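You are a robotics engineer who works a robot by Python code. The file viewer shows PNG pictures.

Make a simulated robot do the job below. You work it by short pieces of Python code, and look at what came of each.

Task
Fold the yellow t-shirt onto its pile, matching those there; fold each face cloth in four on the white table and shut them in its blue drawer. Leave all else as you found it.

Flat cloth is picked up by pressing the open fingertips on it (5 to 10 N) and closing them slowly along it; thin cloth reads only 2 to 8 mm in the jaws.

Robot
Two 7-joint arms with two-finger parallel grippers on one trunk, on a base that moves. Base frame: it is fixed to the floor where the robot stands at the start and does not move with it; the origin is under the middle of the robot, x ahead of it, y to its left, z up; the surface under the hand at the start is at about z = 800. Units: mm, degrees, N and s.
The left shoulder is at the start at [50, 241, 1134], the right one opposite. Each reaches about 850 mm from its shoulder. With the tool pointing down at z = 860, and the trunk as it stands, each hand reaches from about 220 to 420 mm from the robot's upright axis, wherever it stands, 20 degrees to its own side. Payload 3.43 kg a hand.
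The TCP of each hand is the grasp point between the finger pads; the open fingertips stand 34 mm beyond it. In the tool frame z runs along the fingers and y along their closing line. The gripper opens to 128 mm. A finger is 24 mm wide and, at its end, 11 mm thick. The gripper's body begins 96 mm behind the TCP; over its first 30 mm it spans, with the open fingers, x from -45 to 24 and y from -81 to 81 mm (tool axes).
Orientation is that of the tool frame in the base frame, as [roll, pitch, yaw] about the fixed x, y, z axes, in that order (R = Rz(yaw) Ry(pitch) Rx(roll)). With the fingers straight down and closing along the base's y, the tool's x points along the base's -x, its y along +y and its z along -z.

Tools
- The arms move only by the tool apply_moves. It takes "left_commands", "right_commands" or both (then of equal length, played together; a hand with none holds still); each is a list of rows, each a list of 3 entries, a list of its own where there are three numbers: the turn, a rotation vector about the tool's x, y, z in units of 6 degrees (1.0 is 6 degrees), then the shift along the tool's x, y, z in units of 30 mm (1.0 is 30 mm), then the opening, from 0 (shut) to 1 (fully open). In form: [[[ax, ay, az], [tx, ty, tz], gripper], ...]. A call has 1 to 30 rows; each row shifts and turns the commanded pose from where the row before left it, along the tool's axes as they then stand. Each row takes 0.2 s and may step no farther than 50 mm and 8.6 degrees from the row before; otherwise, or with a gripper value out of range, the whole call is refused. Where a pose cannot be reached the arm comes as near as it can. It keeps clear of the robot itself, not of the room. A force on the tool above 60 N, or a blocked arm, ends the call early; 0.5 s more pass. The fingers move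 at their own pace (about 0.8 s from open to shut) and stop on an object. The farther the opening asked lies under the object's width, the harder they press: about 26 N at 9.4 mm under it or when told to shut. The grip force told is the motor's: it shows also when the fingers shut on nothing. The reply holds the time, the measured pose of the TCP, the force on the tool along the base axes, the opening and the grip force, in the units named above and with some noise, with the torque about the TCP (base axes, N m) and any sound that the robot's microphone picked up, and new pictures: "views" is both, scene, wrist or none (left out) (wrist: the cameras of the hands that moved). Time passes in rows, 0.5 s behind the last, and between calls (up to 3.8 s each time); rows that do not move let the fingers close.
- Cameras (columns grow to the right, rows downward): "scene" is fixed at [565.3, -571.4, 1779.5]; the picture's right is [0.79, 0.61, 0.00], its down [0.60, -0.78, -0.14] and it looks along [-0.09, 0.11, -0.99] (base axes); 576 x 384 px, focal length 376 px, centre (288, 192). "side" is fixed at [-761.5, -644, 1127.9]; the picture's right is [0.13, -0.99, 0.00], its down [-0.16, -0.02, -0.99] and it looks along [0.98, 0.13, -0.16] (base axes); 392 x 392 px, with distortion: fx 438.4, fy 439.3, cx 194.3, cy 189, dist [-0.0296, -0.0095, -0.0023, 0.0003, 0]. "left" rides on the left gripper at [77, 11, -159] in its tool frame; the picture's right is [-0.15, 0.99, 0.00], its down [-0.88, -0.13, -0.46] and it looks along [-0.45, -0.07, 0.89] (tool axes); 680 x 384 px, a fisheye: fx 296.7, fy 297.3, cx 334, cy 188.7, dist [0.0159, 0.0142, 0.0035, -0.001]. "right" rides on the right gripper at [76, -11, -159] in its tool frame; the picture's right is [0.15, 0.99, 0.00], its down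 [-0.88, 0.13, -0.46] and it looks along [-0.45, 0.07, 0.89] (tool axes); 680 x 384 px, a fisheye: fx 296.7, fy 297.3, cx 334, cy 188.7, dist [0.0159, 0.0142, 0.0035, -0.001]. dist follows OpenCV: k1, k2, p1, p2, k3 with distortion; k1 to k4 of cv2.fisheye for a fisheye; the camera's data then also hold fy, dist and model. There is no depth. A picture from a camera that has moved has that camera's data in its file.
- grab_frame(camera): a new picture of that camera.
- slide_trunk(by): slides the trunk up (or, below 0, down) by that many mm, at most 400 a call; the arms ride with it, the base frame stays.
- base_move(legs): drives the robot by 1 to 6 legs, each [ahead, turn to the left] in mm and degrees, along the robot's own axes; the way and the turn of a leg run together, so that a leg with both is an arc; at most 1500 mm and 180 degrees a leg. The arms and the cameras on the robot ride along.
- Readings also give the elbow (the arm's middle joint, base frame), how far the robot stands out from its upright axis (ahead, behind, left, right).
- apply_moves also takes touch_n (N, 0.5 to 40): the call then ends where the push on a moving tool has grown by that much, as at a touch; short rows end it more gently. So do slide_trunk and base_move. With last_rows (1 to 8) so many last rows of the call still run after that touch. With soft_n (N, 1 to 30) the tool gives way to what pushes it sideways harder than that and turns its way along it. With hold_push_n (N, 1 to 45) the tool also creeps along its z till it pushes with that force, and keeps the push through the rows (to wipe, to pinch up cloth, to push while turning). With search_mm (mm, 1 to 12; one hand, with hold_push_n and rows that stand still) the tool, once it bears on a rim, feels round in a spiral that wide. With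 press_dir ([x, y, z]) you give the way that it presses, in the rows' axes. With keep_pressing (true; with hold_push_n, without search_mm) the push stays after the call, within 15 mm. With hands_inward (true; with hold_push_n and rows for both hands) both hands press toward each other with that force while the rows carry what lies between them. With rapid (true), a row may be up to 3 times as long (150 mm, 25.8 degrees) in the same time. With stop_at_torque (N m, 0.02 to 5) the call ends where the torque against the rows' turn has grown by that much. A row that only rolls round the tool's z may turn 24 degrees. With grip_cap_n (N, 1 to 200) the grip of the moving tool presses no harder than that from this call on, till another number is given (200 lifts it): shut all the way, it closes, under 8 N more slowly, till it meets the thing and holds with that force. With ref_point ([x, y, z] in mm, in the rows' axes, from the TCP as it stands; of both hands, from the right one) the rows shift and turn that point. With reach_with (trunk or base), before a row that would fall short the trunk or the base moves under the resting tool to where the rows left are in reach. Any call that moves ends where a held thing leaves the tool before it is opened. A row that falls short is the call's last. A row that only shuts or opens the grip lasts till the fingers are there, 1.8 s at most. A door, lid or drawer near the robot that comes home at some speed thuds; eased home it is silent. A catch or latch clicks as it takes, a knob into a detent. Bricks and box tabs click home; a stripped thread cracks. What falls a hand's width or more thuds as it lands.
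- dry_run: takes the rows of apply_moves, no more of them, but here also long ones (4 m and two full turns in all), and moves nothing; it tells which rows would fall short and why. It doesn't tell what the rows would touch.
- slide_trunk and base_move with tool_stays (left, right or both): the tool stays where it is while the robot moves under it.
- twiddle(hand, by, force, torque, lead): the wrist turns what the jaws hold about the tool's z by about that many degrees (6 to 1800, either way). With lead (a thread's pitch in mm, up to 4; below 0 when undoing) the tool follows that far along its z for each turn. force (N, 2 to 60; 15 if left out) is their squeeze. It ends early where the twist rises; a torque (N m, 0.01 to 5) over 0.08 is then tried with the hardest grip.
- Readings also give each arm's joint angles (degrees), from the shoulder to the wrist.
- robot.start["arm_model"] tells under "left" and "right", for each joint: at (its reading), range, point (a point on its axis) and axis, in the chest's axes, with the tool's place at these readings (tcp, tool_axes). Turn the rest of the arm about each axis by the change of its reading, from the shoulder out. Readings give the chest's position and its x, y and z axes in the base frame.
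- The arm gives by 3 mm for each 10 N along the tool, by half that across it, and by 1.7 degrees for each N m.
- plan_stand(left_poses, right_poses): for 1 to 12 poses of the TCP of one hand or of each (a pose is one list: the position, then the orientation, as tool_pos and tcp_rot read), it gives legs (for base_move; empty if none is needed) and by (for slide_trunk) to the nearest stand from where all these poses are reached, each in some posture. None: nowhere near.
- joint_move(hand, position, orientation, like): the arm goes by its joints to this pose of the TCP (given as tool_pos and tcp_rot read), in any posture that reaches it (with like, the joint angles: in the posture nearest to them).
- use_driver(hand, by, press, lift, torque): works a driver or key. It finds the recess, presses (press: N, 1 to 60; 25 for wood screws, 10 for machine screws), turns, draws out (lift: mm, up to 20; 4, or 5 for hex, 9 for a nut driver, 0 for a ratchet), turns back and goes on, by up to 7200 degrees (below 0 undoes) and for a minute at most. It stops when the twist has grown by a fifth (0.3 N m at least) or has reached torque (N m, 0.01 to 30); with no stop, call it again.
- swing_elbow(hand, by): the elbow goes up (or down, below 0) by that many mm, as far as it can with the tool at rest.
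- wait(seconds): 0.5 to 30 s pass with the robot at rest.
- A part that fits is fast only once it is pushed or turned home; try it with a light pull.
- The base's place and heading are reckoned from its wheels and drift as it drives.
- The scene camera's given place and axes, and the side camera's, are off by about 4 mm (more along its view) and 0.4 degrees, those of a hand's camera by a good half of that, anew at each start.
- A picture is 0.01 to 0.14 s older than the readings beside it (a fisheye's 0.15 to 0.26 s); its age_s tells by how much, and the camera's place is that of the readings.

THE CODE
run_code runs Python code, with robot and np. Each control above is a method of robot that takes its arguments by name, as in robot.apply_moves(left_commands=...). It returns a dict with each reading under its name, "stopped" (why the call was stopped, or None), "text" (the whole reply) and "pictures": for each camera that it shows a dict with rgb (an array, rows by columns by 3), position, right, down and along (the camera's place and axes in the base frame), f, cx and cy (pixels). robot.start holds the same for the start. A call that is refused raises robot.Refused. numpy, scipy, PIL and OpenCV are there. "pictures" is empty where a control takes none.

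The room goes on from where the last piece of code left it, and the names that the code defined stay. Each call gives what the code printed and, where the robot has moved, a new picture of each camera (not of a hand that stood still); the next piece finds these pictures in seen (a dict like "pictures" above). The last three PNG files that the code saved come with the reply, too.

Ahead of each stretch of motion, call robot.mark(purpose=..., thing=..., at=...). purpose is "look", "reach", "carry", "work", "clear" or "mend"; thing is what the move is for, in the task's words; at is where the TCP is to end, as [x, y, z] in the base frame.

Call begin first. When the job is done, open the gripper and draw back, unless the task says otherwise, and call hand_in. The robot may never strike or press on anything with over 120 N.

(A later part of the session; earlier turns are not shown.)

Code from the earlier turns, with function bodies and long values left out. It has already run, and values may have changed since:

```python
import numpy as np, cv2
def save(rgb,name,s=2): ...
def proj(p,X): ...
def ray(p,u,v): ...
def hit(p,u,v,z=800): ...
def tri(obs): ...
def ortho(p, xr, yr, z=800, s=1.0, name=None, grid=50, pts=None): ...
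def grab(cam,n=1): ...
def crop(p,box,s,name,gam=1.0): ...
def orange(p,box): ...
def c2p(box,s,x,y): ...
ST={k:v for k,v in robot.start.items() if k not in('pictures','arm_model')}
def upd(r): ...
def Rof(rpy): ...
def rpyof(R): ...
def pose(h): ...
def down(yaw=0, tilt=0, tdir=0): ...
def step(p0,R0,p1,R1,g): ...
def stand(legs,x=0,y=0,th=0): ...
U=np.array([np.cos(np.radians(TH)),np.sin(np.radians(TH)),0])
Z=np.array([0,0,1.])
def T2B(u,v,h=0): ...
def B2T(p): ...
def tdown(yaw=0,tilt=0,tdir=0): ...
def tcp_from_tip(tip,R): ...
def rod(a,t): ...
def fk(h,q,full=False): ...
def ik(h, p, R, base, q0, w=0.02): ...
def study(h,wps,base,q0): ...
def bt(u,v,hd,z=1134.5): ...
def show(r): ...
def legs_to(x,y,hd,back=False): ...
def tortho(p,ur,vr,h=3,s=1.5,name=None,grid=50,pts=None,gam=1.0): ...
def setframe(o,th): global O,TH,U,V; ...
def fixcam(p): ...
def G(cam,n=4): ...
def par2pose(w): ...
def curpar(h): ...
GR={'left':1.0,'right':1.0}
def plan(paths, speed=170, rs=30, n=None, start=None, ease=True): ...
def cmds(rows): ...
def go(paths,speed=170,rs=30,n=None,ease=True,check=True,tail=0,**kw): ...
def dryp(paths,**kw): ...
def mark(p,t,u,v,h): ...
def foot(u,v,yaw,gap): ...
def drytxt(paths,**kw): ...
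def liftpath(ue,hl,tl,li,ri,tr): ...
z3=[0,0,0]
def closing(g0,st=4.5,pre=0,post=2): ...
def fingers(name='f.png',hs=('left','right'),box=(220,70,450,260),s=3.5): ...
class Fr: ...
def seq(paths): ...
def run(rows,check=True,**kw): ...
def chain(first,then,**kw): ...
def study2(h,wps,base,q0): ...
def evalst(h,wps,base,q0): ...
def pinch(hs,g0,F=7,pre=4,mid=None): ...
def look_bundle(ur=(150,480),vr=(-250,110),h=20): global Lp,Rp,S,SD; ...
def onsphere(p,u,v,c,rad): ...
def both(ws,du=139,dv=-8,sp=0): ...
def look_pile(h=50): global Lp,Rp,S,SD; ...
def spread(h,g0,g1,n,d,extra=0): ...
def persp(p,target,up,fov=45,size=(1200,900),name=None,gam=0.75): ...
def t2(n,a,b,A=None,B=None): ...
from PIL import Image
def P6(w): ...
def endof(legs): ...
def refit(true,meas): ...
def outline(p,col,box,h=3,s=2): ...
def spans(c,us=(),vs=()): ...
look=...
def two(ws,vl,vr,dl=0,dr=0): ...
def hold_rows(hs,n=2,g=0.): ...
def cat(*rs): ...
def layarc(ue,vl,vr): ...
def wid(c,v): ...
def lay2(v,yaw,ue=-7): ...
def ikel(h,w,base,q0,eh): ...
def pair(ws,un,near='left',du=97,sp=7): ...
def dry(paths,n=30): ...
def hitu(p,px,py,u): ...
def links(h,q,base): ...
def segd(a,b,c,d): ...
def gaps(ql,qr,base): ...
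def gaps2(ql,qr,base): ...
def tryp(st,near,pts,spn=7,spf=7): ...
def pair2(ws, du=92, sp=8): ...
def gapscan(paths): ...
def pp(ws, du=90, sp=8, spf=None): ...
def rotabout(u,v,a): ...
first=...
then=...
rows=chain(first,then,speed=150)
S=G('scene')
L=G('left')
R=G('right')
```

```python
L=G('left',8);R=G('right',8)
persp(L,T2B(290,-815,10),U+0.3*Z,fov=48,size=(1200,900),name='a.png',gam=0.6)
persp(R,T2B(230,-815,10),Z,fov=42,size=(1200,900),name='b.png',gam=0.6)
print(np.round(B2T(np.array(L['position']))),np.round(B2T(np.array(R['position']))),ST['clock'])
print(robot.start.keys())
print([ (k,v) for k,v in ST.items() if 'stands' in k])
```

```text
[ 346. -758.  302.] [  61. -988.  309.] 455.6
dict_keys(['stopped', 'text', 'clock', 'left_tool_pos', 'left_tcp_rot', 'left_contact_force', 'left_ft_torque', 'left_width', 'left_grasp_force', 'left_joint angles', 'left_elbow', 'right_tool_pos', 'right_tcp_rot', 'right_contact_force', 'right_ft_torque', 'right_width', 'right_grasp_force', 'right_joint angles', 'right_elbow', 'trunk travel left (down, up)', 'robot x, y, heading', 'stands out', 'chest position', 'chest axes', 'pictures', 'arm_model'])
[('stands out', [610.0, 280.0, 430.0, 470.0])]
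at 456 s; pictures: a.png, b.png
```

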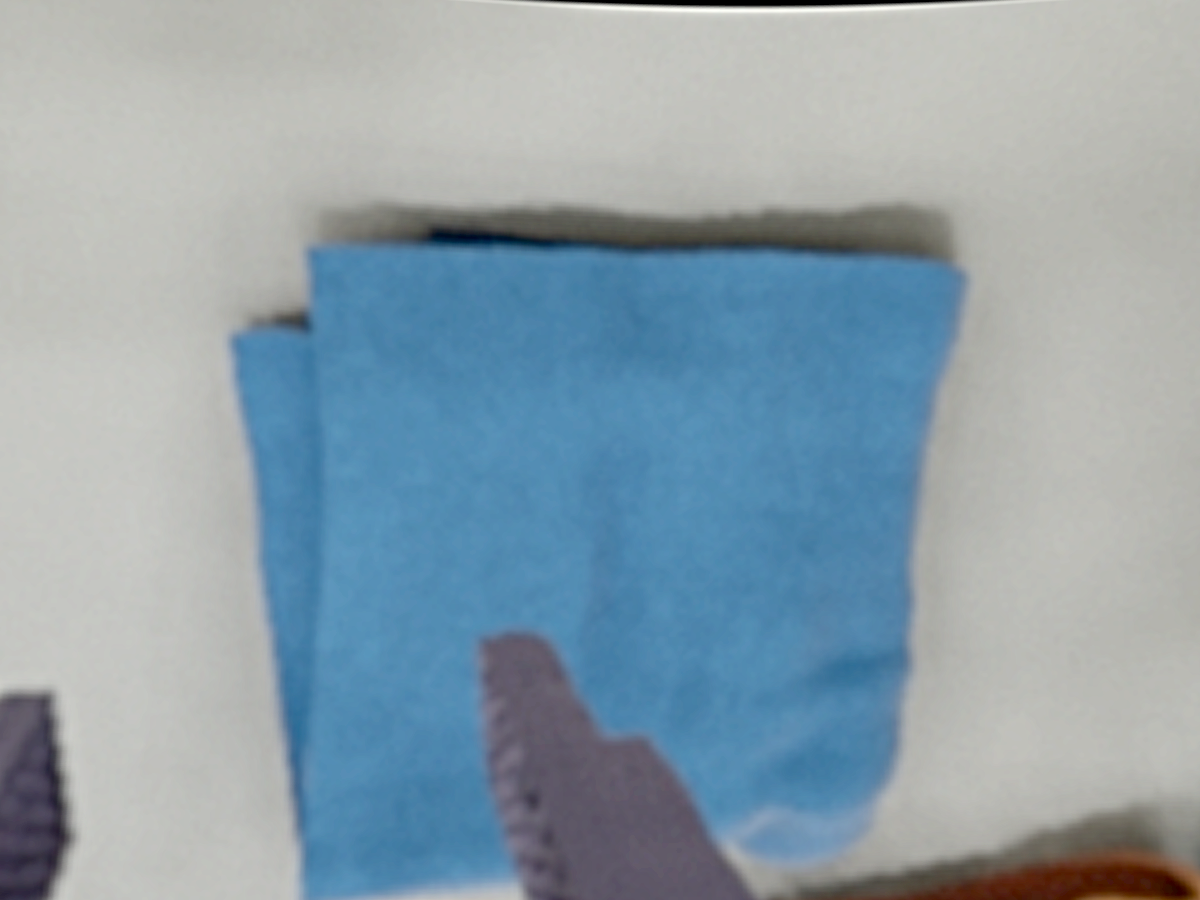

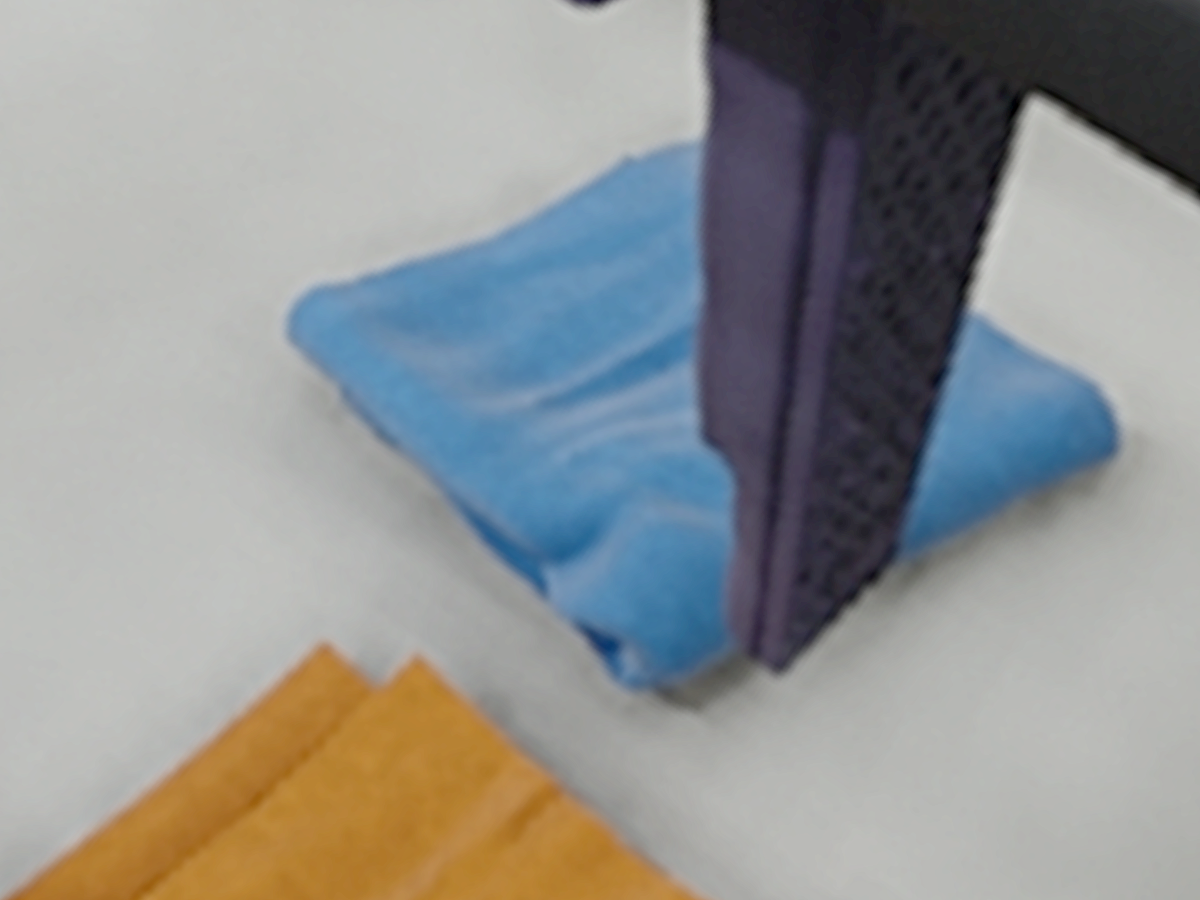

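```python
pb=persp(R,T2B(230,-815,10),Z,fov=42,size=(1200,900))
for nm,(x,y),h in [('bottom tube end',(338,385),4),('top tube end',(290,325),16),('near corner',(630,688),4)]:
    print(nm,np.round(B2T(hit(pb,x,y,800+h))))
pa=persp(L,T2B(290,-815,10),U+0.3*Z,fov=48,size=(1200,900))
for nm,(x,y),h in [('3rd',(232,335),8),('top',(310,247),14),('bottom',(430,232),2),('far spine',(966,270),15),('top tube end',(303,897),16)]:
    print(nm,np.round(B2T(hit(pa,x,y,800+h))))
b=bt(*endof([]))
study2('left',[(280,-750,60,225,0,0),(290,-757,20,270,0,0),(290,-757,3,270,0,0),(295,-790,60,270,0,0)],b,ST['left_joint angles'])
print(dry({'left':[(282,-752,65,235,0,0,40),(290,-757,20,270,0,0,38),(290,-757,3,270,0,0,38),(295,-790,60,270,0,0,38)]}))
```

```text
bottom tube end [ 200. -749.    4.]
top tube end [ 198. -733.   16.]
near corner [ 190. -865.    4.]
3rd [ 322. -738.    8.]
top [ 339. -756.   14.]
bottom [ 341. -782.    2.]
far spine [ 324. -902.   15.]
top tube end [ 197. -740.   16.]
left (280, -750, 60, 225, 0, 0) err 0 [ 106.   22. -116.   82.  -72.   74.  100.] elbow [  98. -524.  409.] wrist [ 280. -750.  330.]
left (290, -757, 20, 270, 0, 0) err 0 [ 104.   18. -121.   78.  -70.   68.  143.] elbow [ 106. -545.  397.] wrist [ 290. -757.  290.]
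left (290, -757, 3, 270, 0, 0) err 0 [ 102.   18. -122.   77.  -71.   66.  143.] elbow [ 109. -547.  388.] wrist [ 290. -757.  273.]
left (295, -790, 60, 270, 0, 0) err 0 [ 107.   14. -118.   73.  -67.   73.  143.] elbow [ 108. -569.  412.] wrist [ 295. -790.  330.]
ok
at 456 s; pictures: scene, side
```

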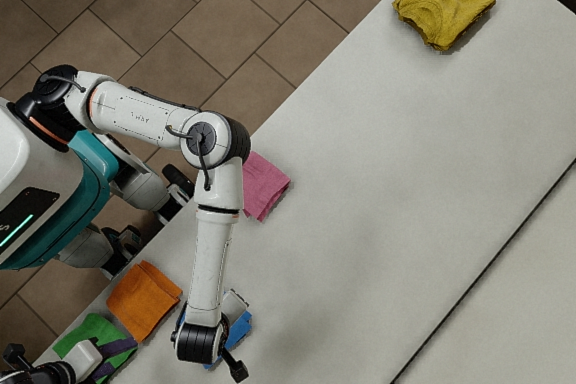

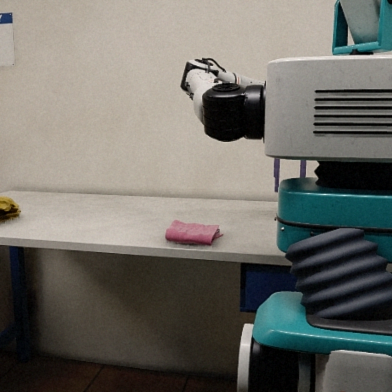

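```python
mark('mend','blue face cloth',288,-757,3)
r=go({'left':[(281,-752,70,232,0,0,46),(288,-757,24,270,0,0,40),(288,-757,9,270,0,0,40)]},speed=120,rs=38)
L=G('left');R=G('right')
look(((120,400),(-960,-680)),h=8,s=2.2,cams=(L,R))
```

```text
rows 17
left tip(u,v,h) [ 288.3 -757.5   11. ] rot [-179.7, 0.1, 86.1] F [0.2, -0.7, 6.3] w 37.5 g 0.9 q [ 103.   18. -122.   77.  -70.   67.  143.]
right tip(u,v,h) [ 164.  -960.1  129.3] rot [174.9, 8.2, 175.3] F [-2.1, 0.0, -0.1] w 60.0 g 0.0 q [ 106.   36.  -97.  117.  -84.   80. -100.]
t 459.8 stopped None base [-4.1, -856.1, -5.3] chest [-5.4, -856.8, 1136.2]
  | left joints allow a turn about the tool's z of: [310.0, -30.0] | stops so far: 2
at 460 s; pictures: scene, left, side, o.png
```

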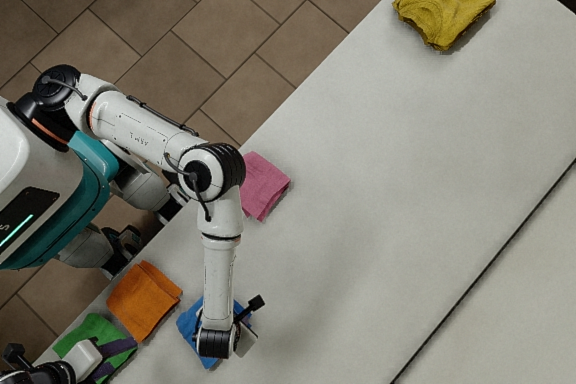

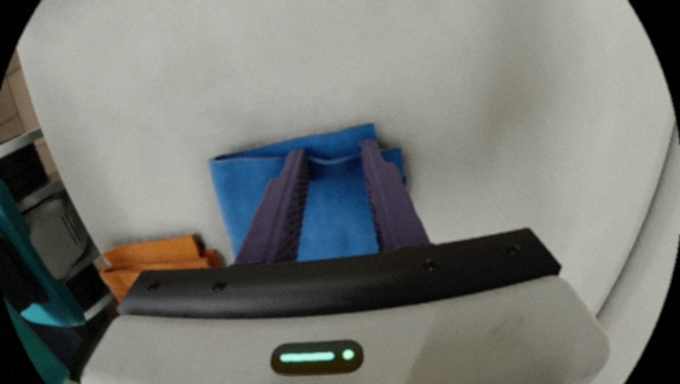

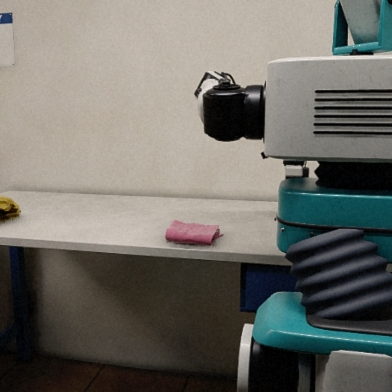

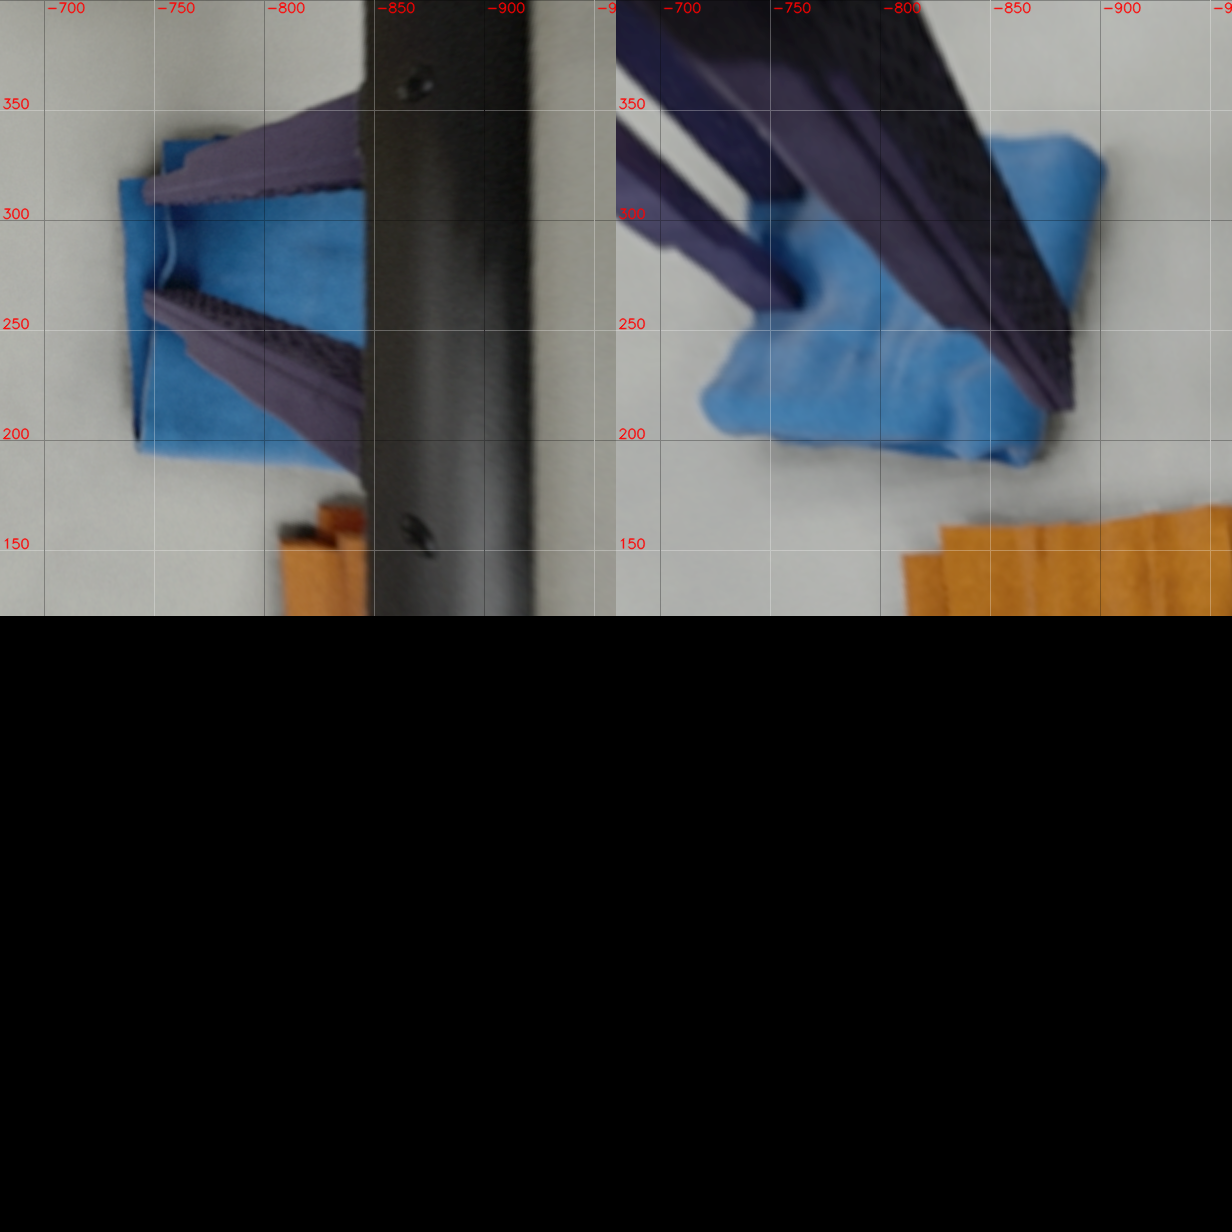

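```python
mark('mend','blue face cloth',288,-750,3)
r=run(seq({'left':[(288,-757,18,270,0,0,40),(288,-751,18,270,0,0,40),(288,-750,10,270,0,0,40)]}))
r=pinch(['left'],40,F=6,pre=2,mid=[40])
L=G('left');crop(L,(180,90,480,260),3.5,'a.png',0.7);
```

```text
rows 3
left tip(u,v,h) [ 287.2 -751.5   10.9] rot [179.9, 0.0, 86.1] F [-0.8, -2.3, 4.2] w 40.5 g 0.1 q [ 103.   19. -122.   79.  -71.   66.  143.]
right tip(u,v,h) [ 164.  -960.3  129.5] rot [174.9, 8.2, 175.3] F [-2.2, 0.2, 0.0] w 60.0 g 0.0 q [ 106.   36.  -97.  117.  -84.   80. -100.]
t 460.7 stopped None base [-4.2, -856.1, -5.3] chest [-5.5, -857.1, 1136.3]
  | left joints allow a turn about the tool's z of: [310.0, -30.0] | stops so far: 2
pinch s 0.8000000000000114
left tip(u,v,h) [ 287.7 -751.1   10.3] rot [180.0, 0.1, 86.2] F [-1.2, -2.0, 5.3] w 40.5 g 0.0 q [ 103.   19. -122.   78.  -71.   66.  143.]
right tip(u,v,h) [ 164.  -960.1  129.3] rot [174.9, 8.2, 175.3] F [-2.1, 0.3, -0.1] w 60.0 g 0.1 q [ 106.   36.  -97.  117.  -84.   80. -100.]
t 461.5 stopped None base [-4.1, -856.1, -5.3] chest [-5.4, -856.9, 1136.2]
  | left joints allow a turn about the tool's z of: [310.0, -30.0] | stops so far: 2
at 462 s; pictures: scene, left, side, a.png
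```

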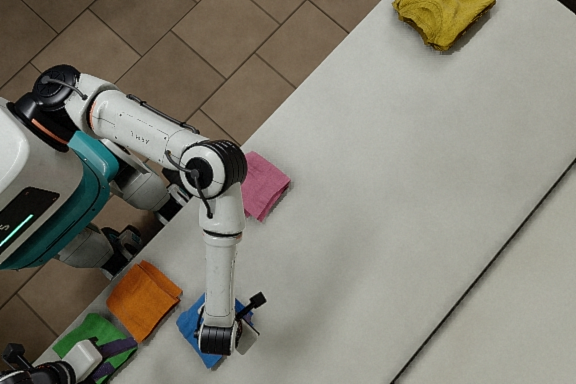

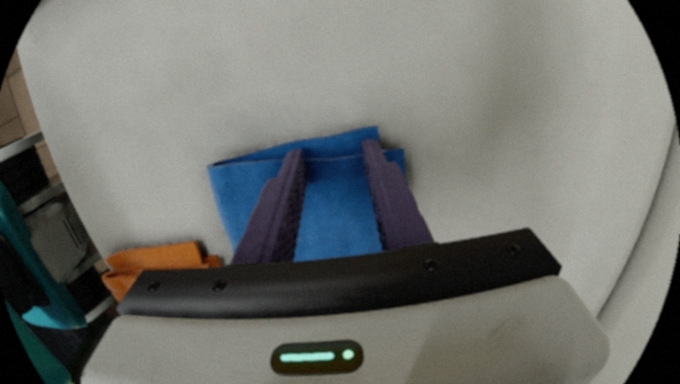

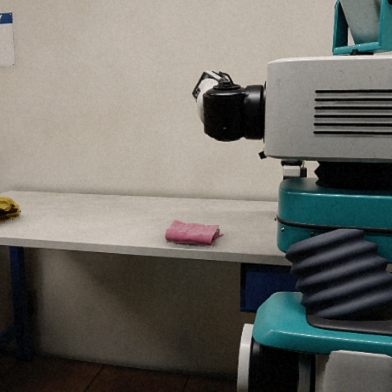

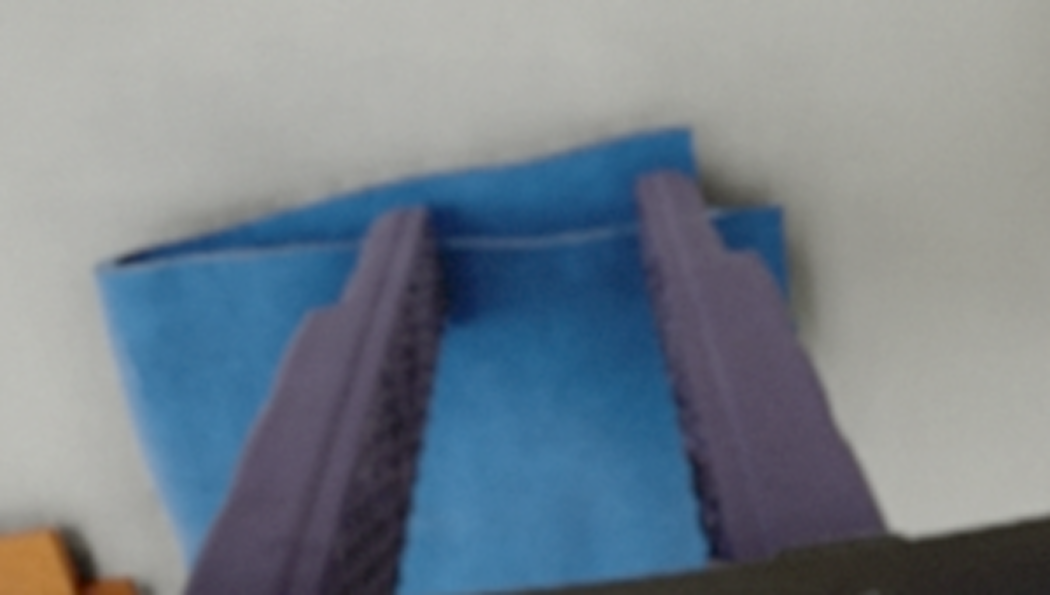

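```python
L=G('left',8);R=G('right',8);S=G('scene',8)
look(((170,370),(-900,-700)),h=8,s=3,cams=(L,R,S))
persp(R,T2B(250,-765,8),Z,fov=24,size=(1200,900),name='b.png',gam=0.6);
GR['left']=40/128
```

```text
at 462 s; pictures: o.png, b.png
```

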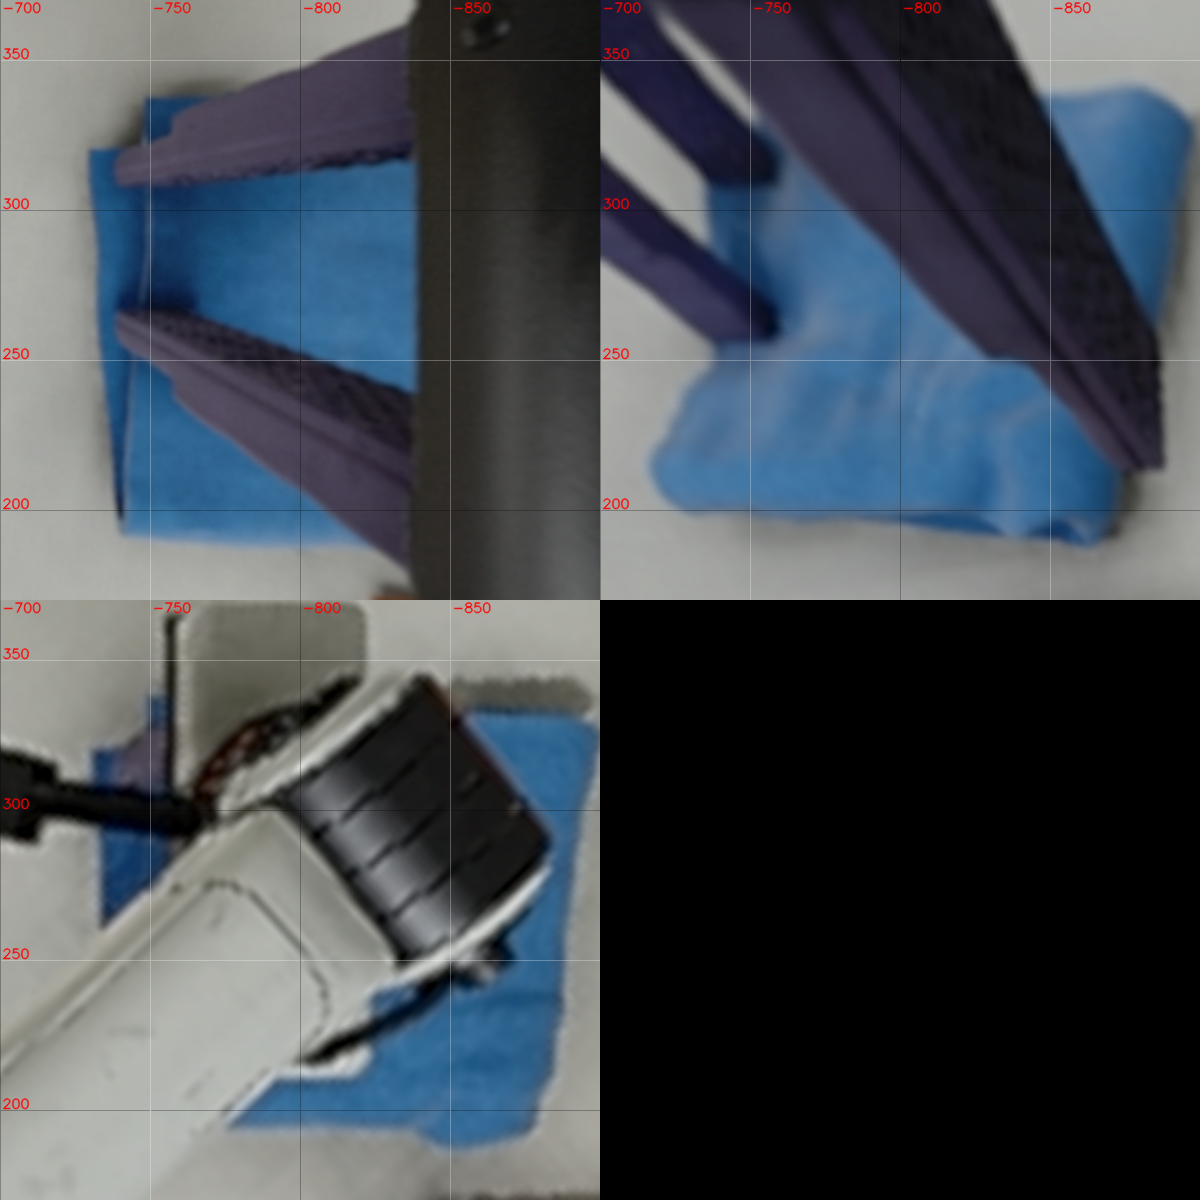

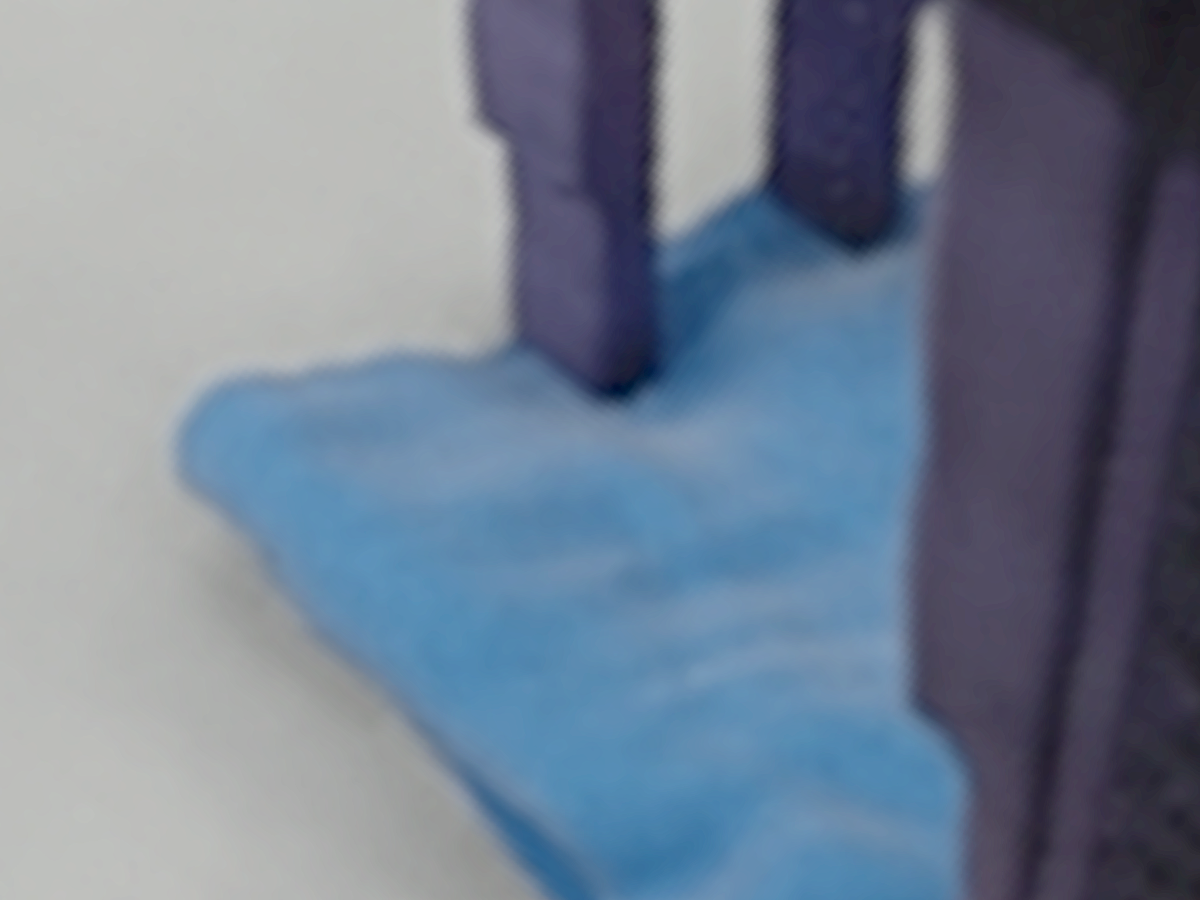

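```python
mark('mend','blue face cloth',291,-743,5)
r=run(seq({'left':[(288,-751,22,270,0,0,40),(288,-750,34,269,0,0,38),(290,-746,36,263,0,0,36),(291,-743,30,259,0,0,34),(291,-743,17,258,0,0,34),(291,-743,9,258,0,0,34)]}))
L=G('left');crop(L,(180,90,480,260),3.5,'a.png',0.7);
```

```text
rows 6
left tip(u,v,h) [ 290.6 -742.2    7.8] rot [179.7, -0.1, 73.9] F [-1.8, 0.1, 7.4] w 33.3 g 0.0 q [ 102.   21. -121.   78.  -72.   67.  130.]
right tip(u,v,h) [ 164.1 -960.   129.4] rot [174.9, 8.2, 175.3] F [-1.6, -0.2, -0.1] w 60.0 g 0.0 q [ 106.   36.  -97.  117.  -84.   80. -100.]
t 463.2 stopped None base [-4.2, -856.1, -5.3] chest [-5.4, -856.8, 1136.3]
  | left joints allow a turn about the tool's z of: [300.0, -50.0] | stops so far: 2
at 463 s; pictures: scene, left, side, a.png
```

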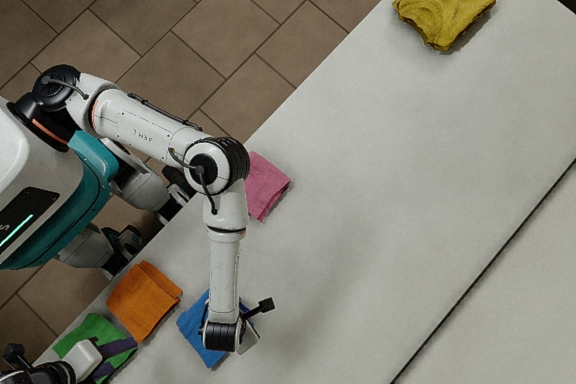

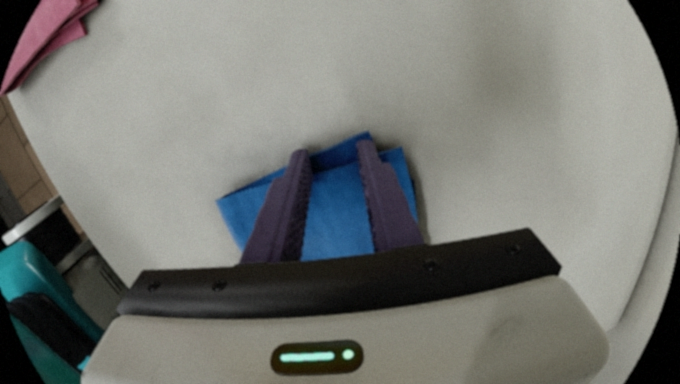

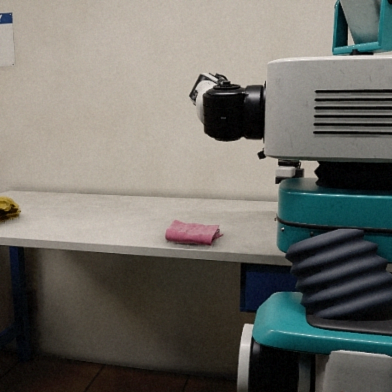

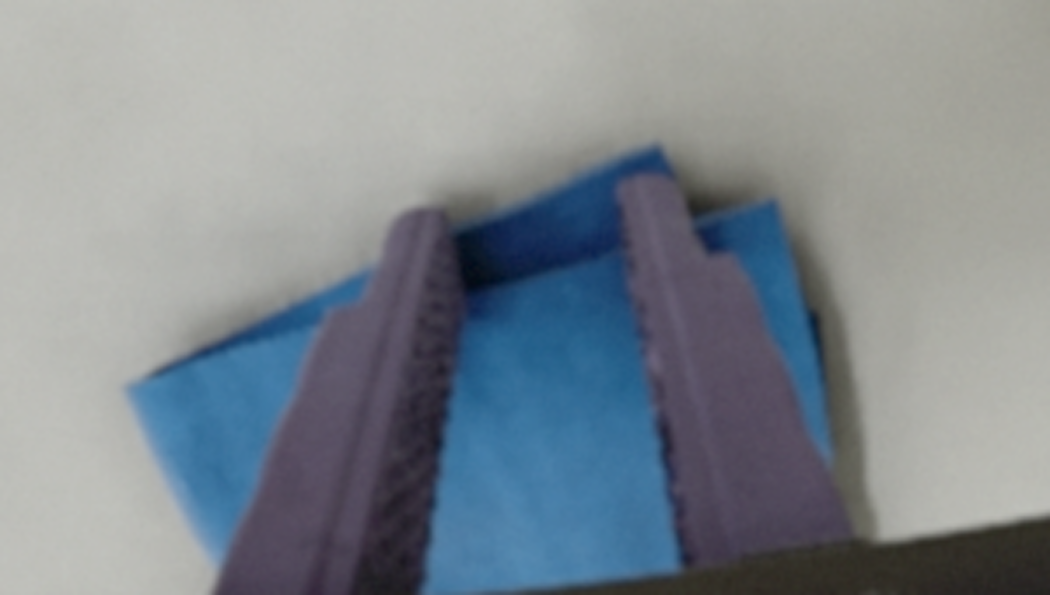

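```python
mark('mend','blue face cloth',291,-765,62)
r=pinch(['left'],34,F=7,pre=1,mid=[26,18,12])
r=run(hold_rows(['left'],3,0))
r=go({'left':[(291,-745,30,258,0,0,0),(291,-762,62,260,0,0,0)]},speed=70)
L=G('left');R=G('right')
look(((170,370),(-920,-720)),h=3,s=3,cams=(L,R))
crop(L,(160,60,500,260),3.2,'a.png',0.7);
```

```text
pinch s 1.5
left tip(u,v,h) [ 291.9 -742.1    7.6] rot [179.6, -0.1, 73.6] F [0.7, 0.0, 6.4] w 12.6 g 2.7 q [ 102.   21. -121.   78.  -73.   67.  130.]
right tip(u,v,h) [ 164.  -960.1  129.4] rot [174.9, 8.2, 175.3] F [-1.8, -0.3, -0.1] w 60.0 g 0.1 q [ 106.   36.  -97.  117.  -84.   80. -100.]
t 464.7 stopped None base [-4.1, -856.1, -5.3] chest [-5.4, -856.8, 1136.2]
  | left joints allow a turn about the tool's z of: [300.0, -50.0] | stops so far: 2
rows 3
left tip(u,v,h) [ 291.3 -742.1    7.4] rot [179.6, -0.1, 73.6] F [0.7, 0.4, 7.0] w 6.0 g 6.9 q [ 102.   21. -121.   78.  -73.   67.  130.]
right tip(u,v,h) [ 164.1 -960.   129.4] rot [174.9, 8.2, 175.3] F [-1.8, -0.2, -0.1] w 60.0 g 0.1 q [ 106.   36.  -97.  117.  -84.   80. -100.]
t 470.3 stopped None base [-4.1, -856.1, -5.3] chest [-5.4, -856.8, 1136.2]
  | left joints allow a turn about the tool's z of: [300.0, -50.0] | stops so far: 2
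rows 7
left tip(u,v,h) [ 290.4 -761.2   59.6] rot [-179.7, -0.3, 75.9] F [-0.6, 0.3, -0.1] w 3.3 g 25.6 q [ 107.   18. -118.   77.  -69.   73.  133.]
right tip(u,v,h) [ 164.3 -960.   129.3] rot [175.0, 8.1, 175.3] F [-1.7, -0.2, 0.0] w 60.0 g 0.1 q [ 106.   36.  -97.  117.  -84.   80. -100.]
t 472.0 stopped None base [-4.1, -856.1, -5.3] chest [-5.0, -856.7, 1136.2]
  | left joints allow a turn about the tool's z of: [300.0, -40.0] | stops so far: 2
at 472 s; pictures: scene, left, side, o.png, a.png
```

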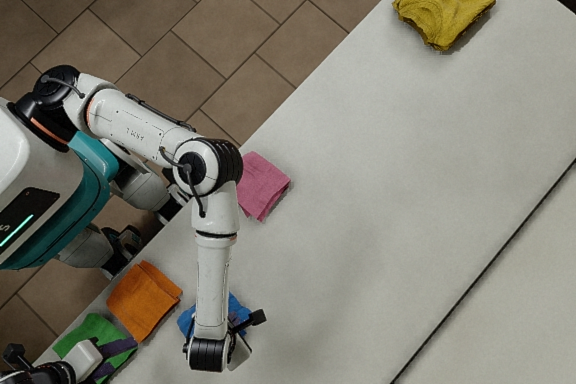

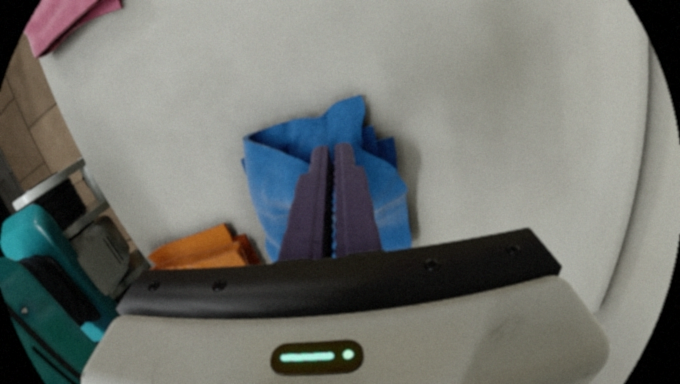

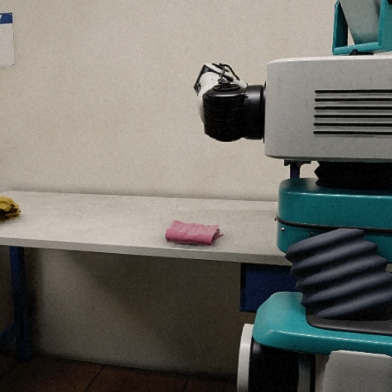

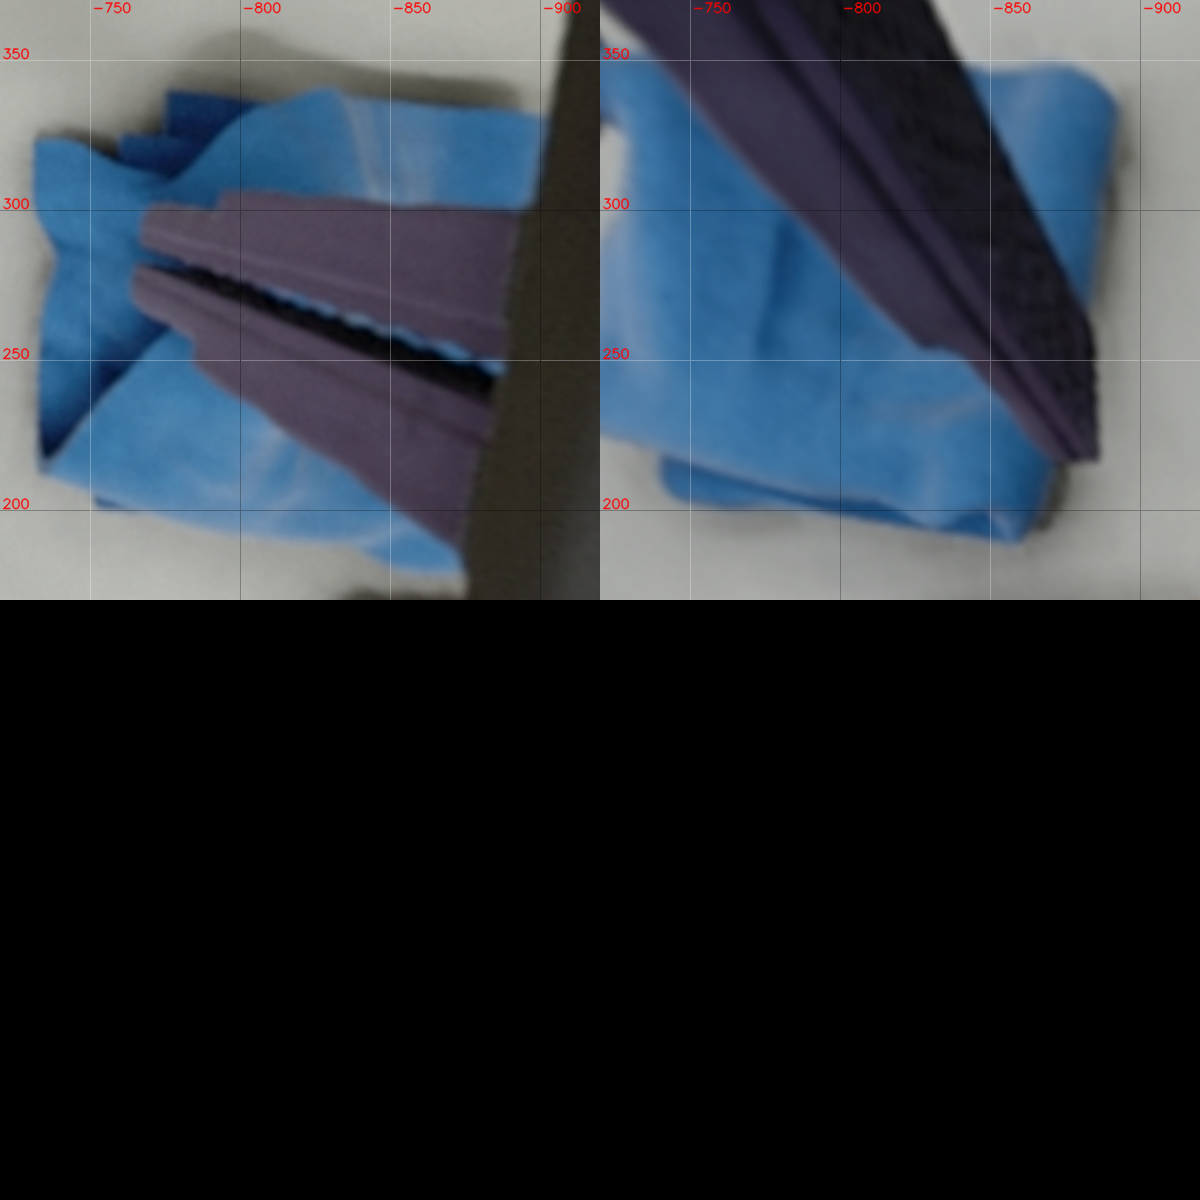

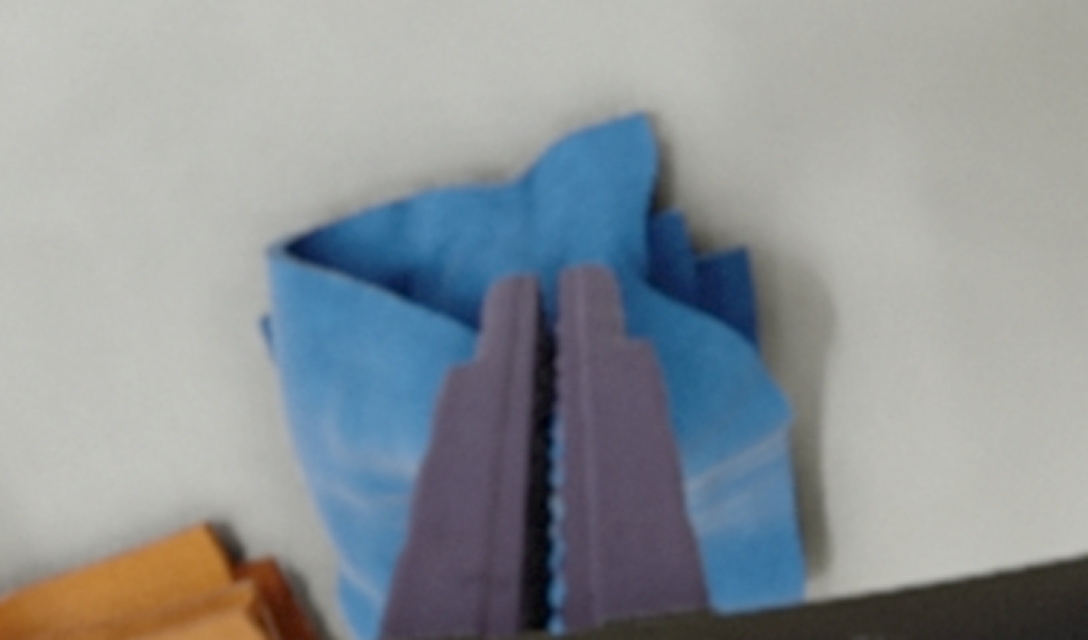

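```python
mark('mend','blue face cloth',296,-805,78)
r=go({'left':[(293,-780,72,262,0,0,0),(296,-805,78,264,0,0,0)]},speed=50)
L=G('left');R=G('right')
look(((170,370),(-920,-720)),h=3,s=3,cams=(L,R))
crop(L,(160,30,500,260),3.2,'a.png',0.7);
```

```text
rows 7
left tip(u,v,h) [ 296.9 -805.6   77.6] rot [-180.0, -0.1, 79.8] F [-1.4, 1.0, 0.5] w 3.3 g 26.3 q [ 107.   12. -116.   71.  -66.   75.  137.]
right tip(u,v,h) [ 164.3 -960.   129.2] rot [174.9, 8.1, 175.3] F [-1.6, -0.1, -0.1] w 60.0 g 0.1 q [ 106.   36.  -97.  117.  -84.   80. -100.]
t 474.1 stopped None base [-4.1, -856.1, -5.3] chest [-4.9, -856.8, 1136.2]
  | left joints allow a turn about the tool's z of: [310.0, -50.0] | stops so far: 2
at 474 s; pictures: scene, left, side, o.png, a.png
```

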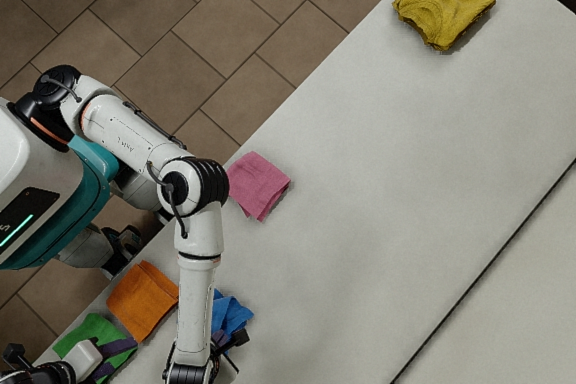

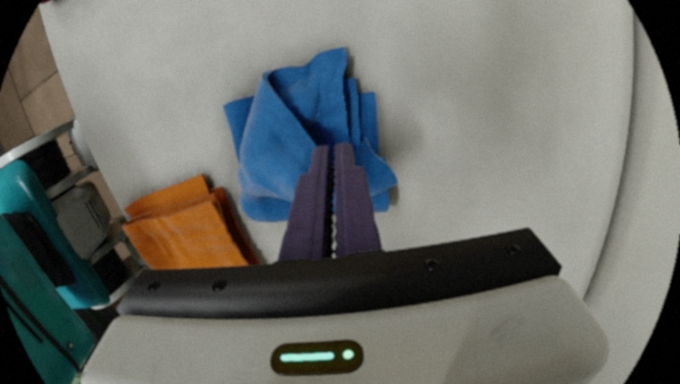

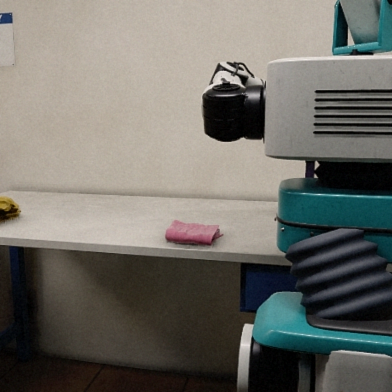

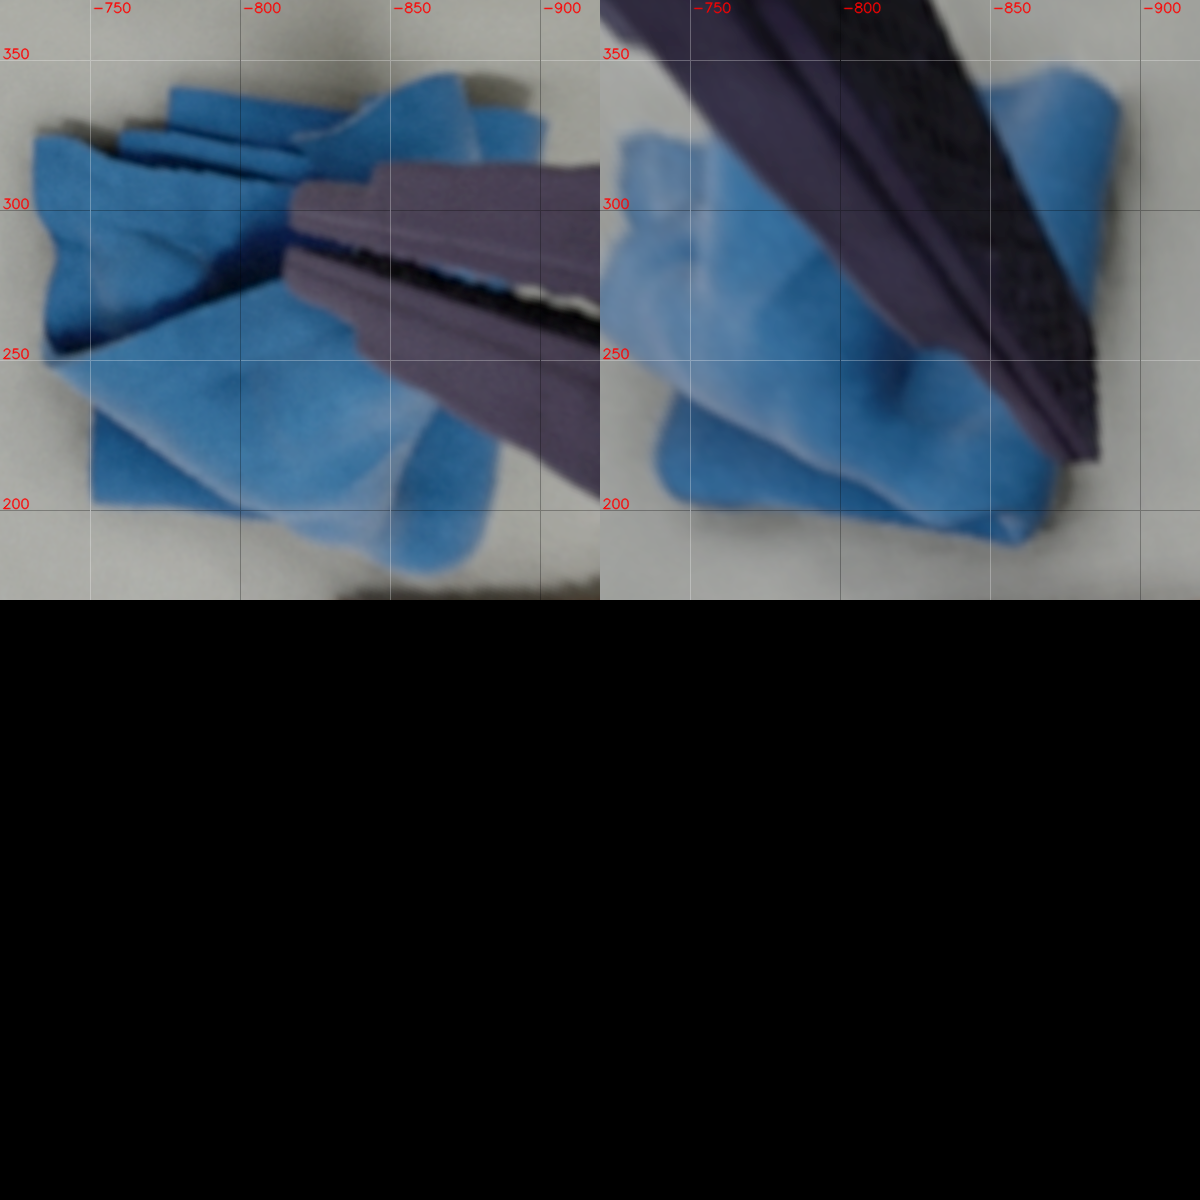

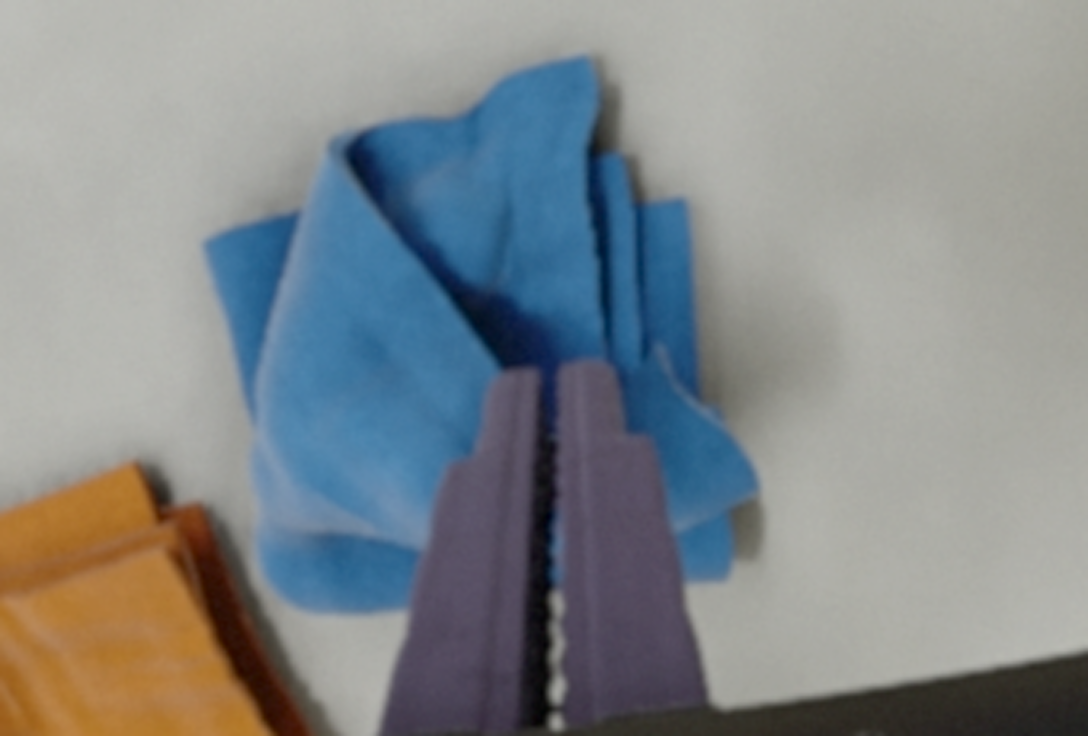

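```python
mark('mend','blue face cloth',289,-729,10)
r=go({'left':[(286,-772,66,261,0,0,0),(274,-744,42,259,0,0,0),(277,-732,22,258,0,0,0),(288,-729,11,258,0,0,0)]},speed=70)
L=G('left');R=G('right')
look(((170,370),(-910,-710)),h=8,s=3,cams=(L,R))
crop(L,(160,30,500,260),3.2,'a.png',0.7);
```

```text
rows 11
left tip(u,v,h) [ 287.4 -728.8   10.9] rot [180.0, 0.2, 74.3] F [-0.8, 0.7, 0.0] w 3.3 g 26.0 q [ 102.   23. -120.   80.  -73.   68.  130.]
right tip(u,v,h) [ 164.2 -960.   129.2] rot [174.9, 8.1, 175.3] F [-1.7, -0.2, -0.1] w 60.0 g 0.0 q [ 106.   36.  -97.  117.  -84.   80. -100.]
t 476.8 stopped None base [-4.1, -856.1, -5.3] chest [-5.1, -856.8, 1136.2]
  | left joints allow a turn about the tool's z of: [300.0, -50.0] | stops so far: 2
at 477 s; pictures: scene, left, side, o.png, a.png
```

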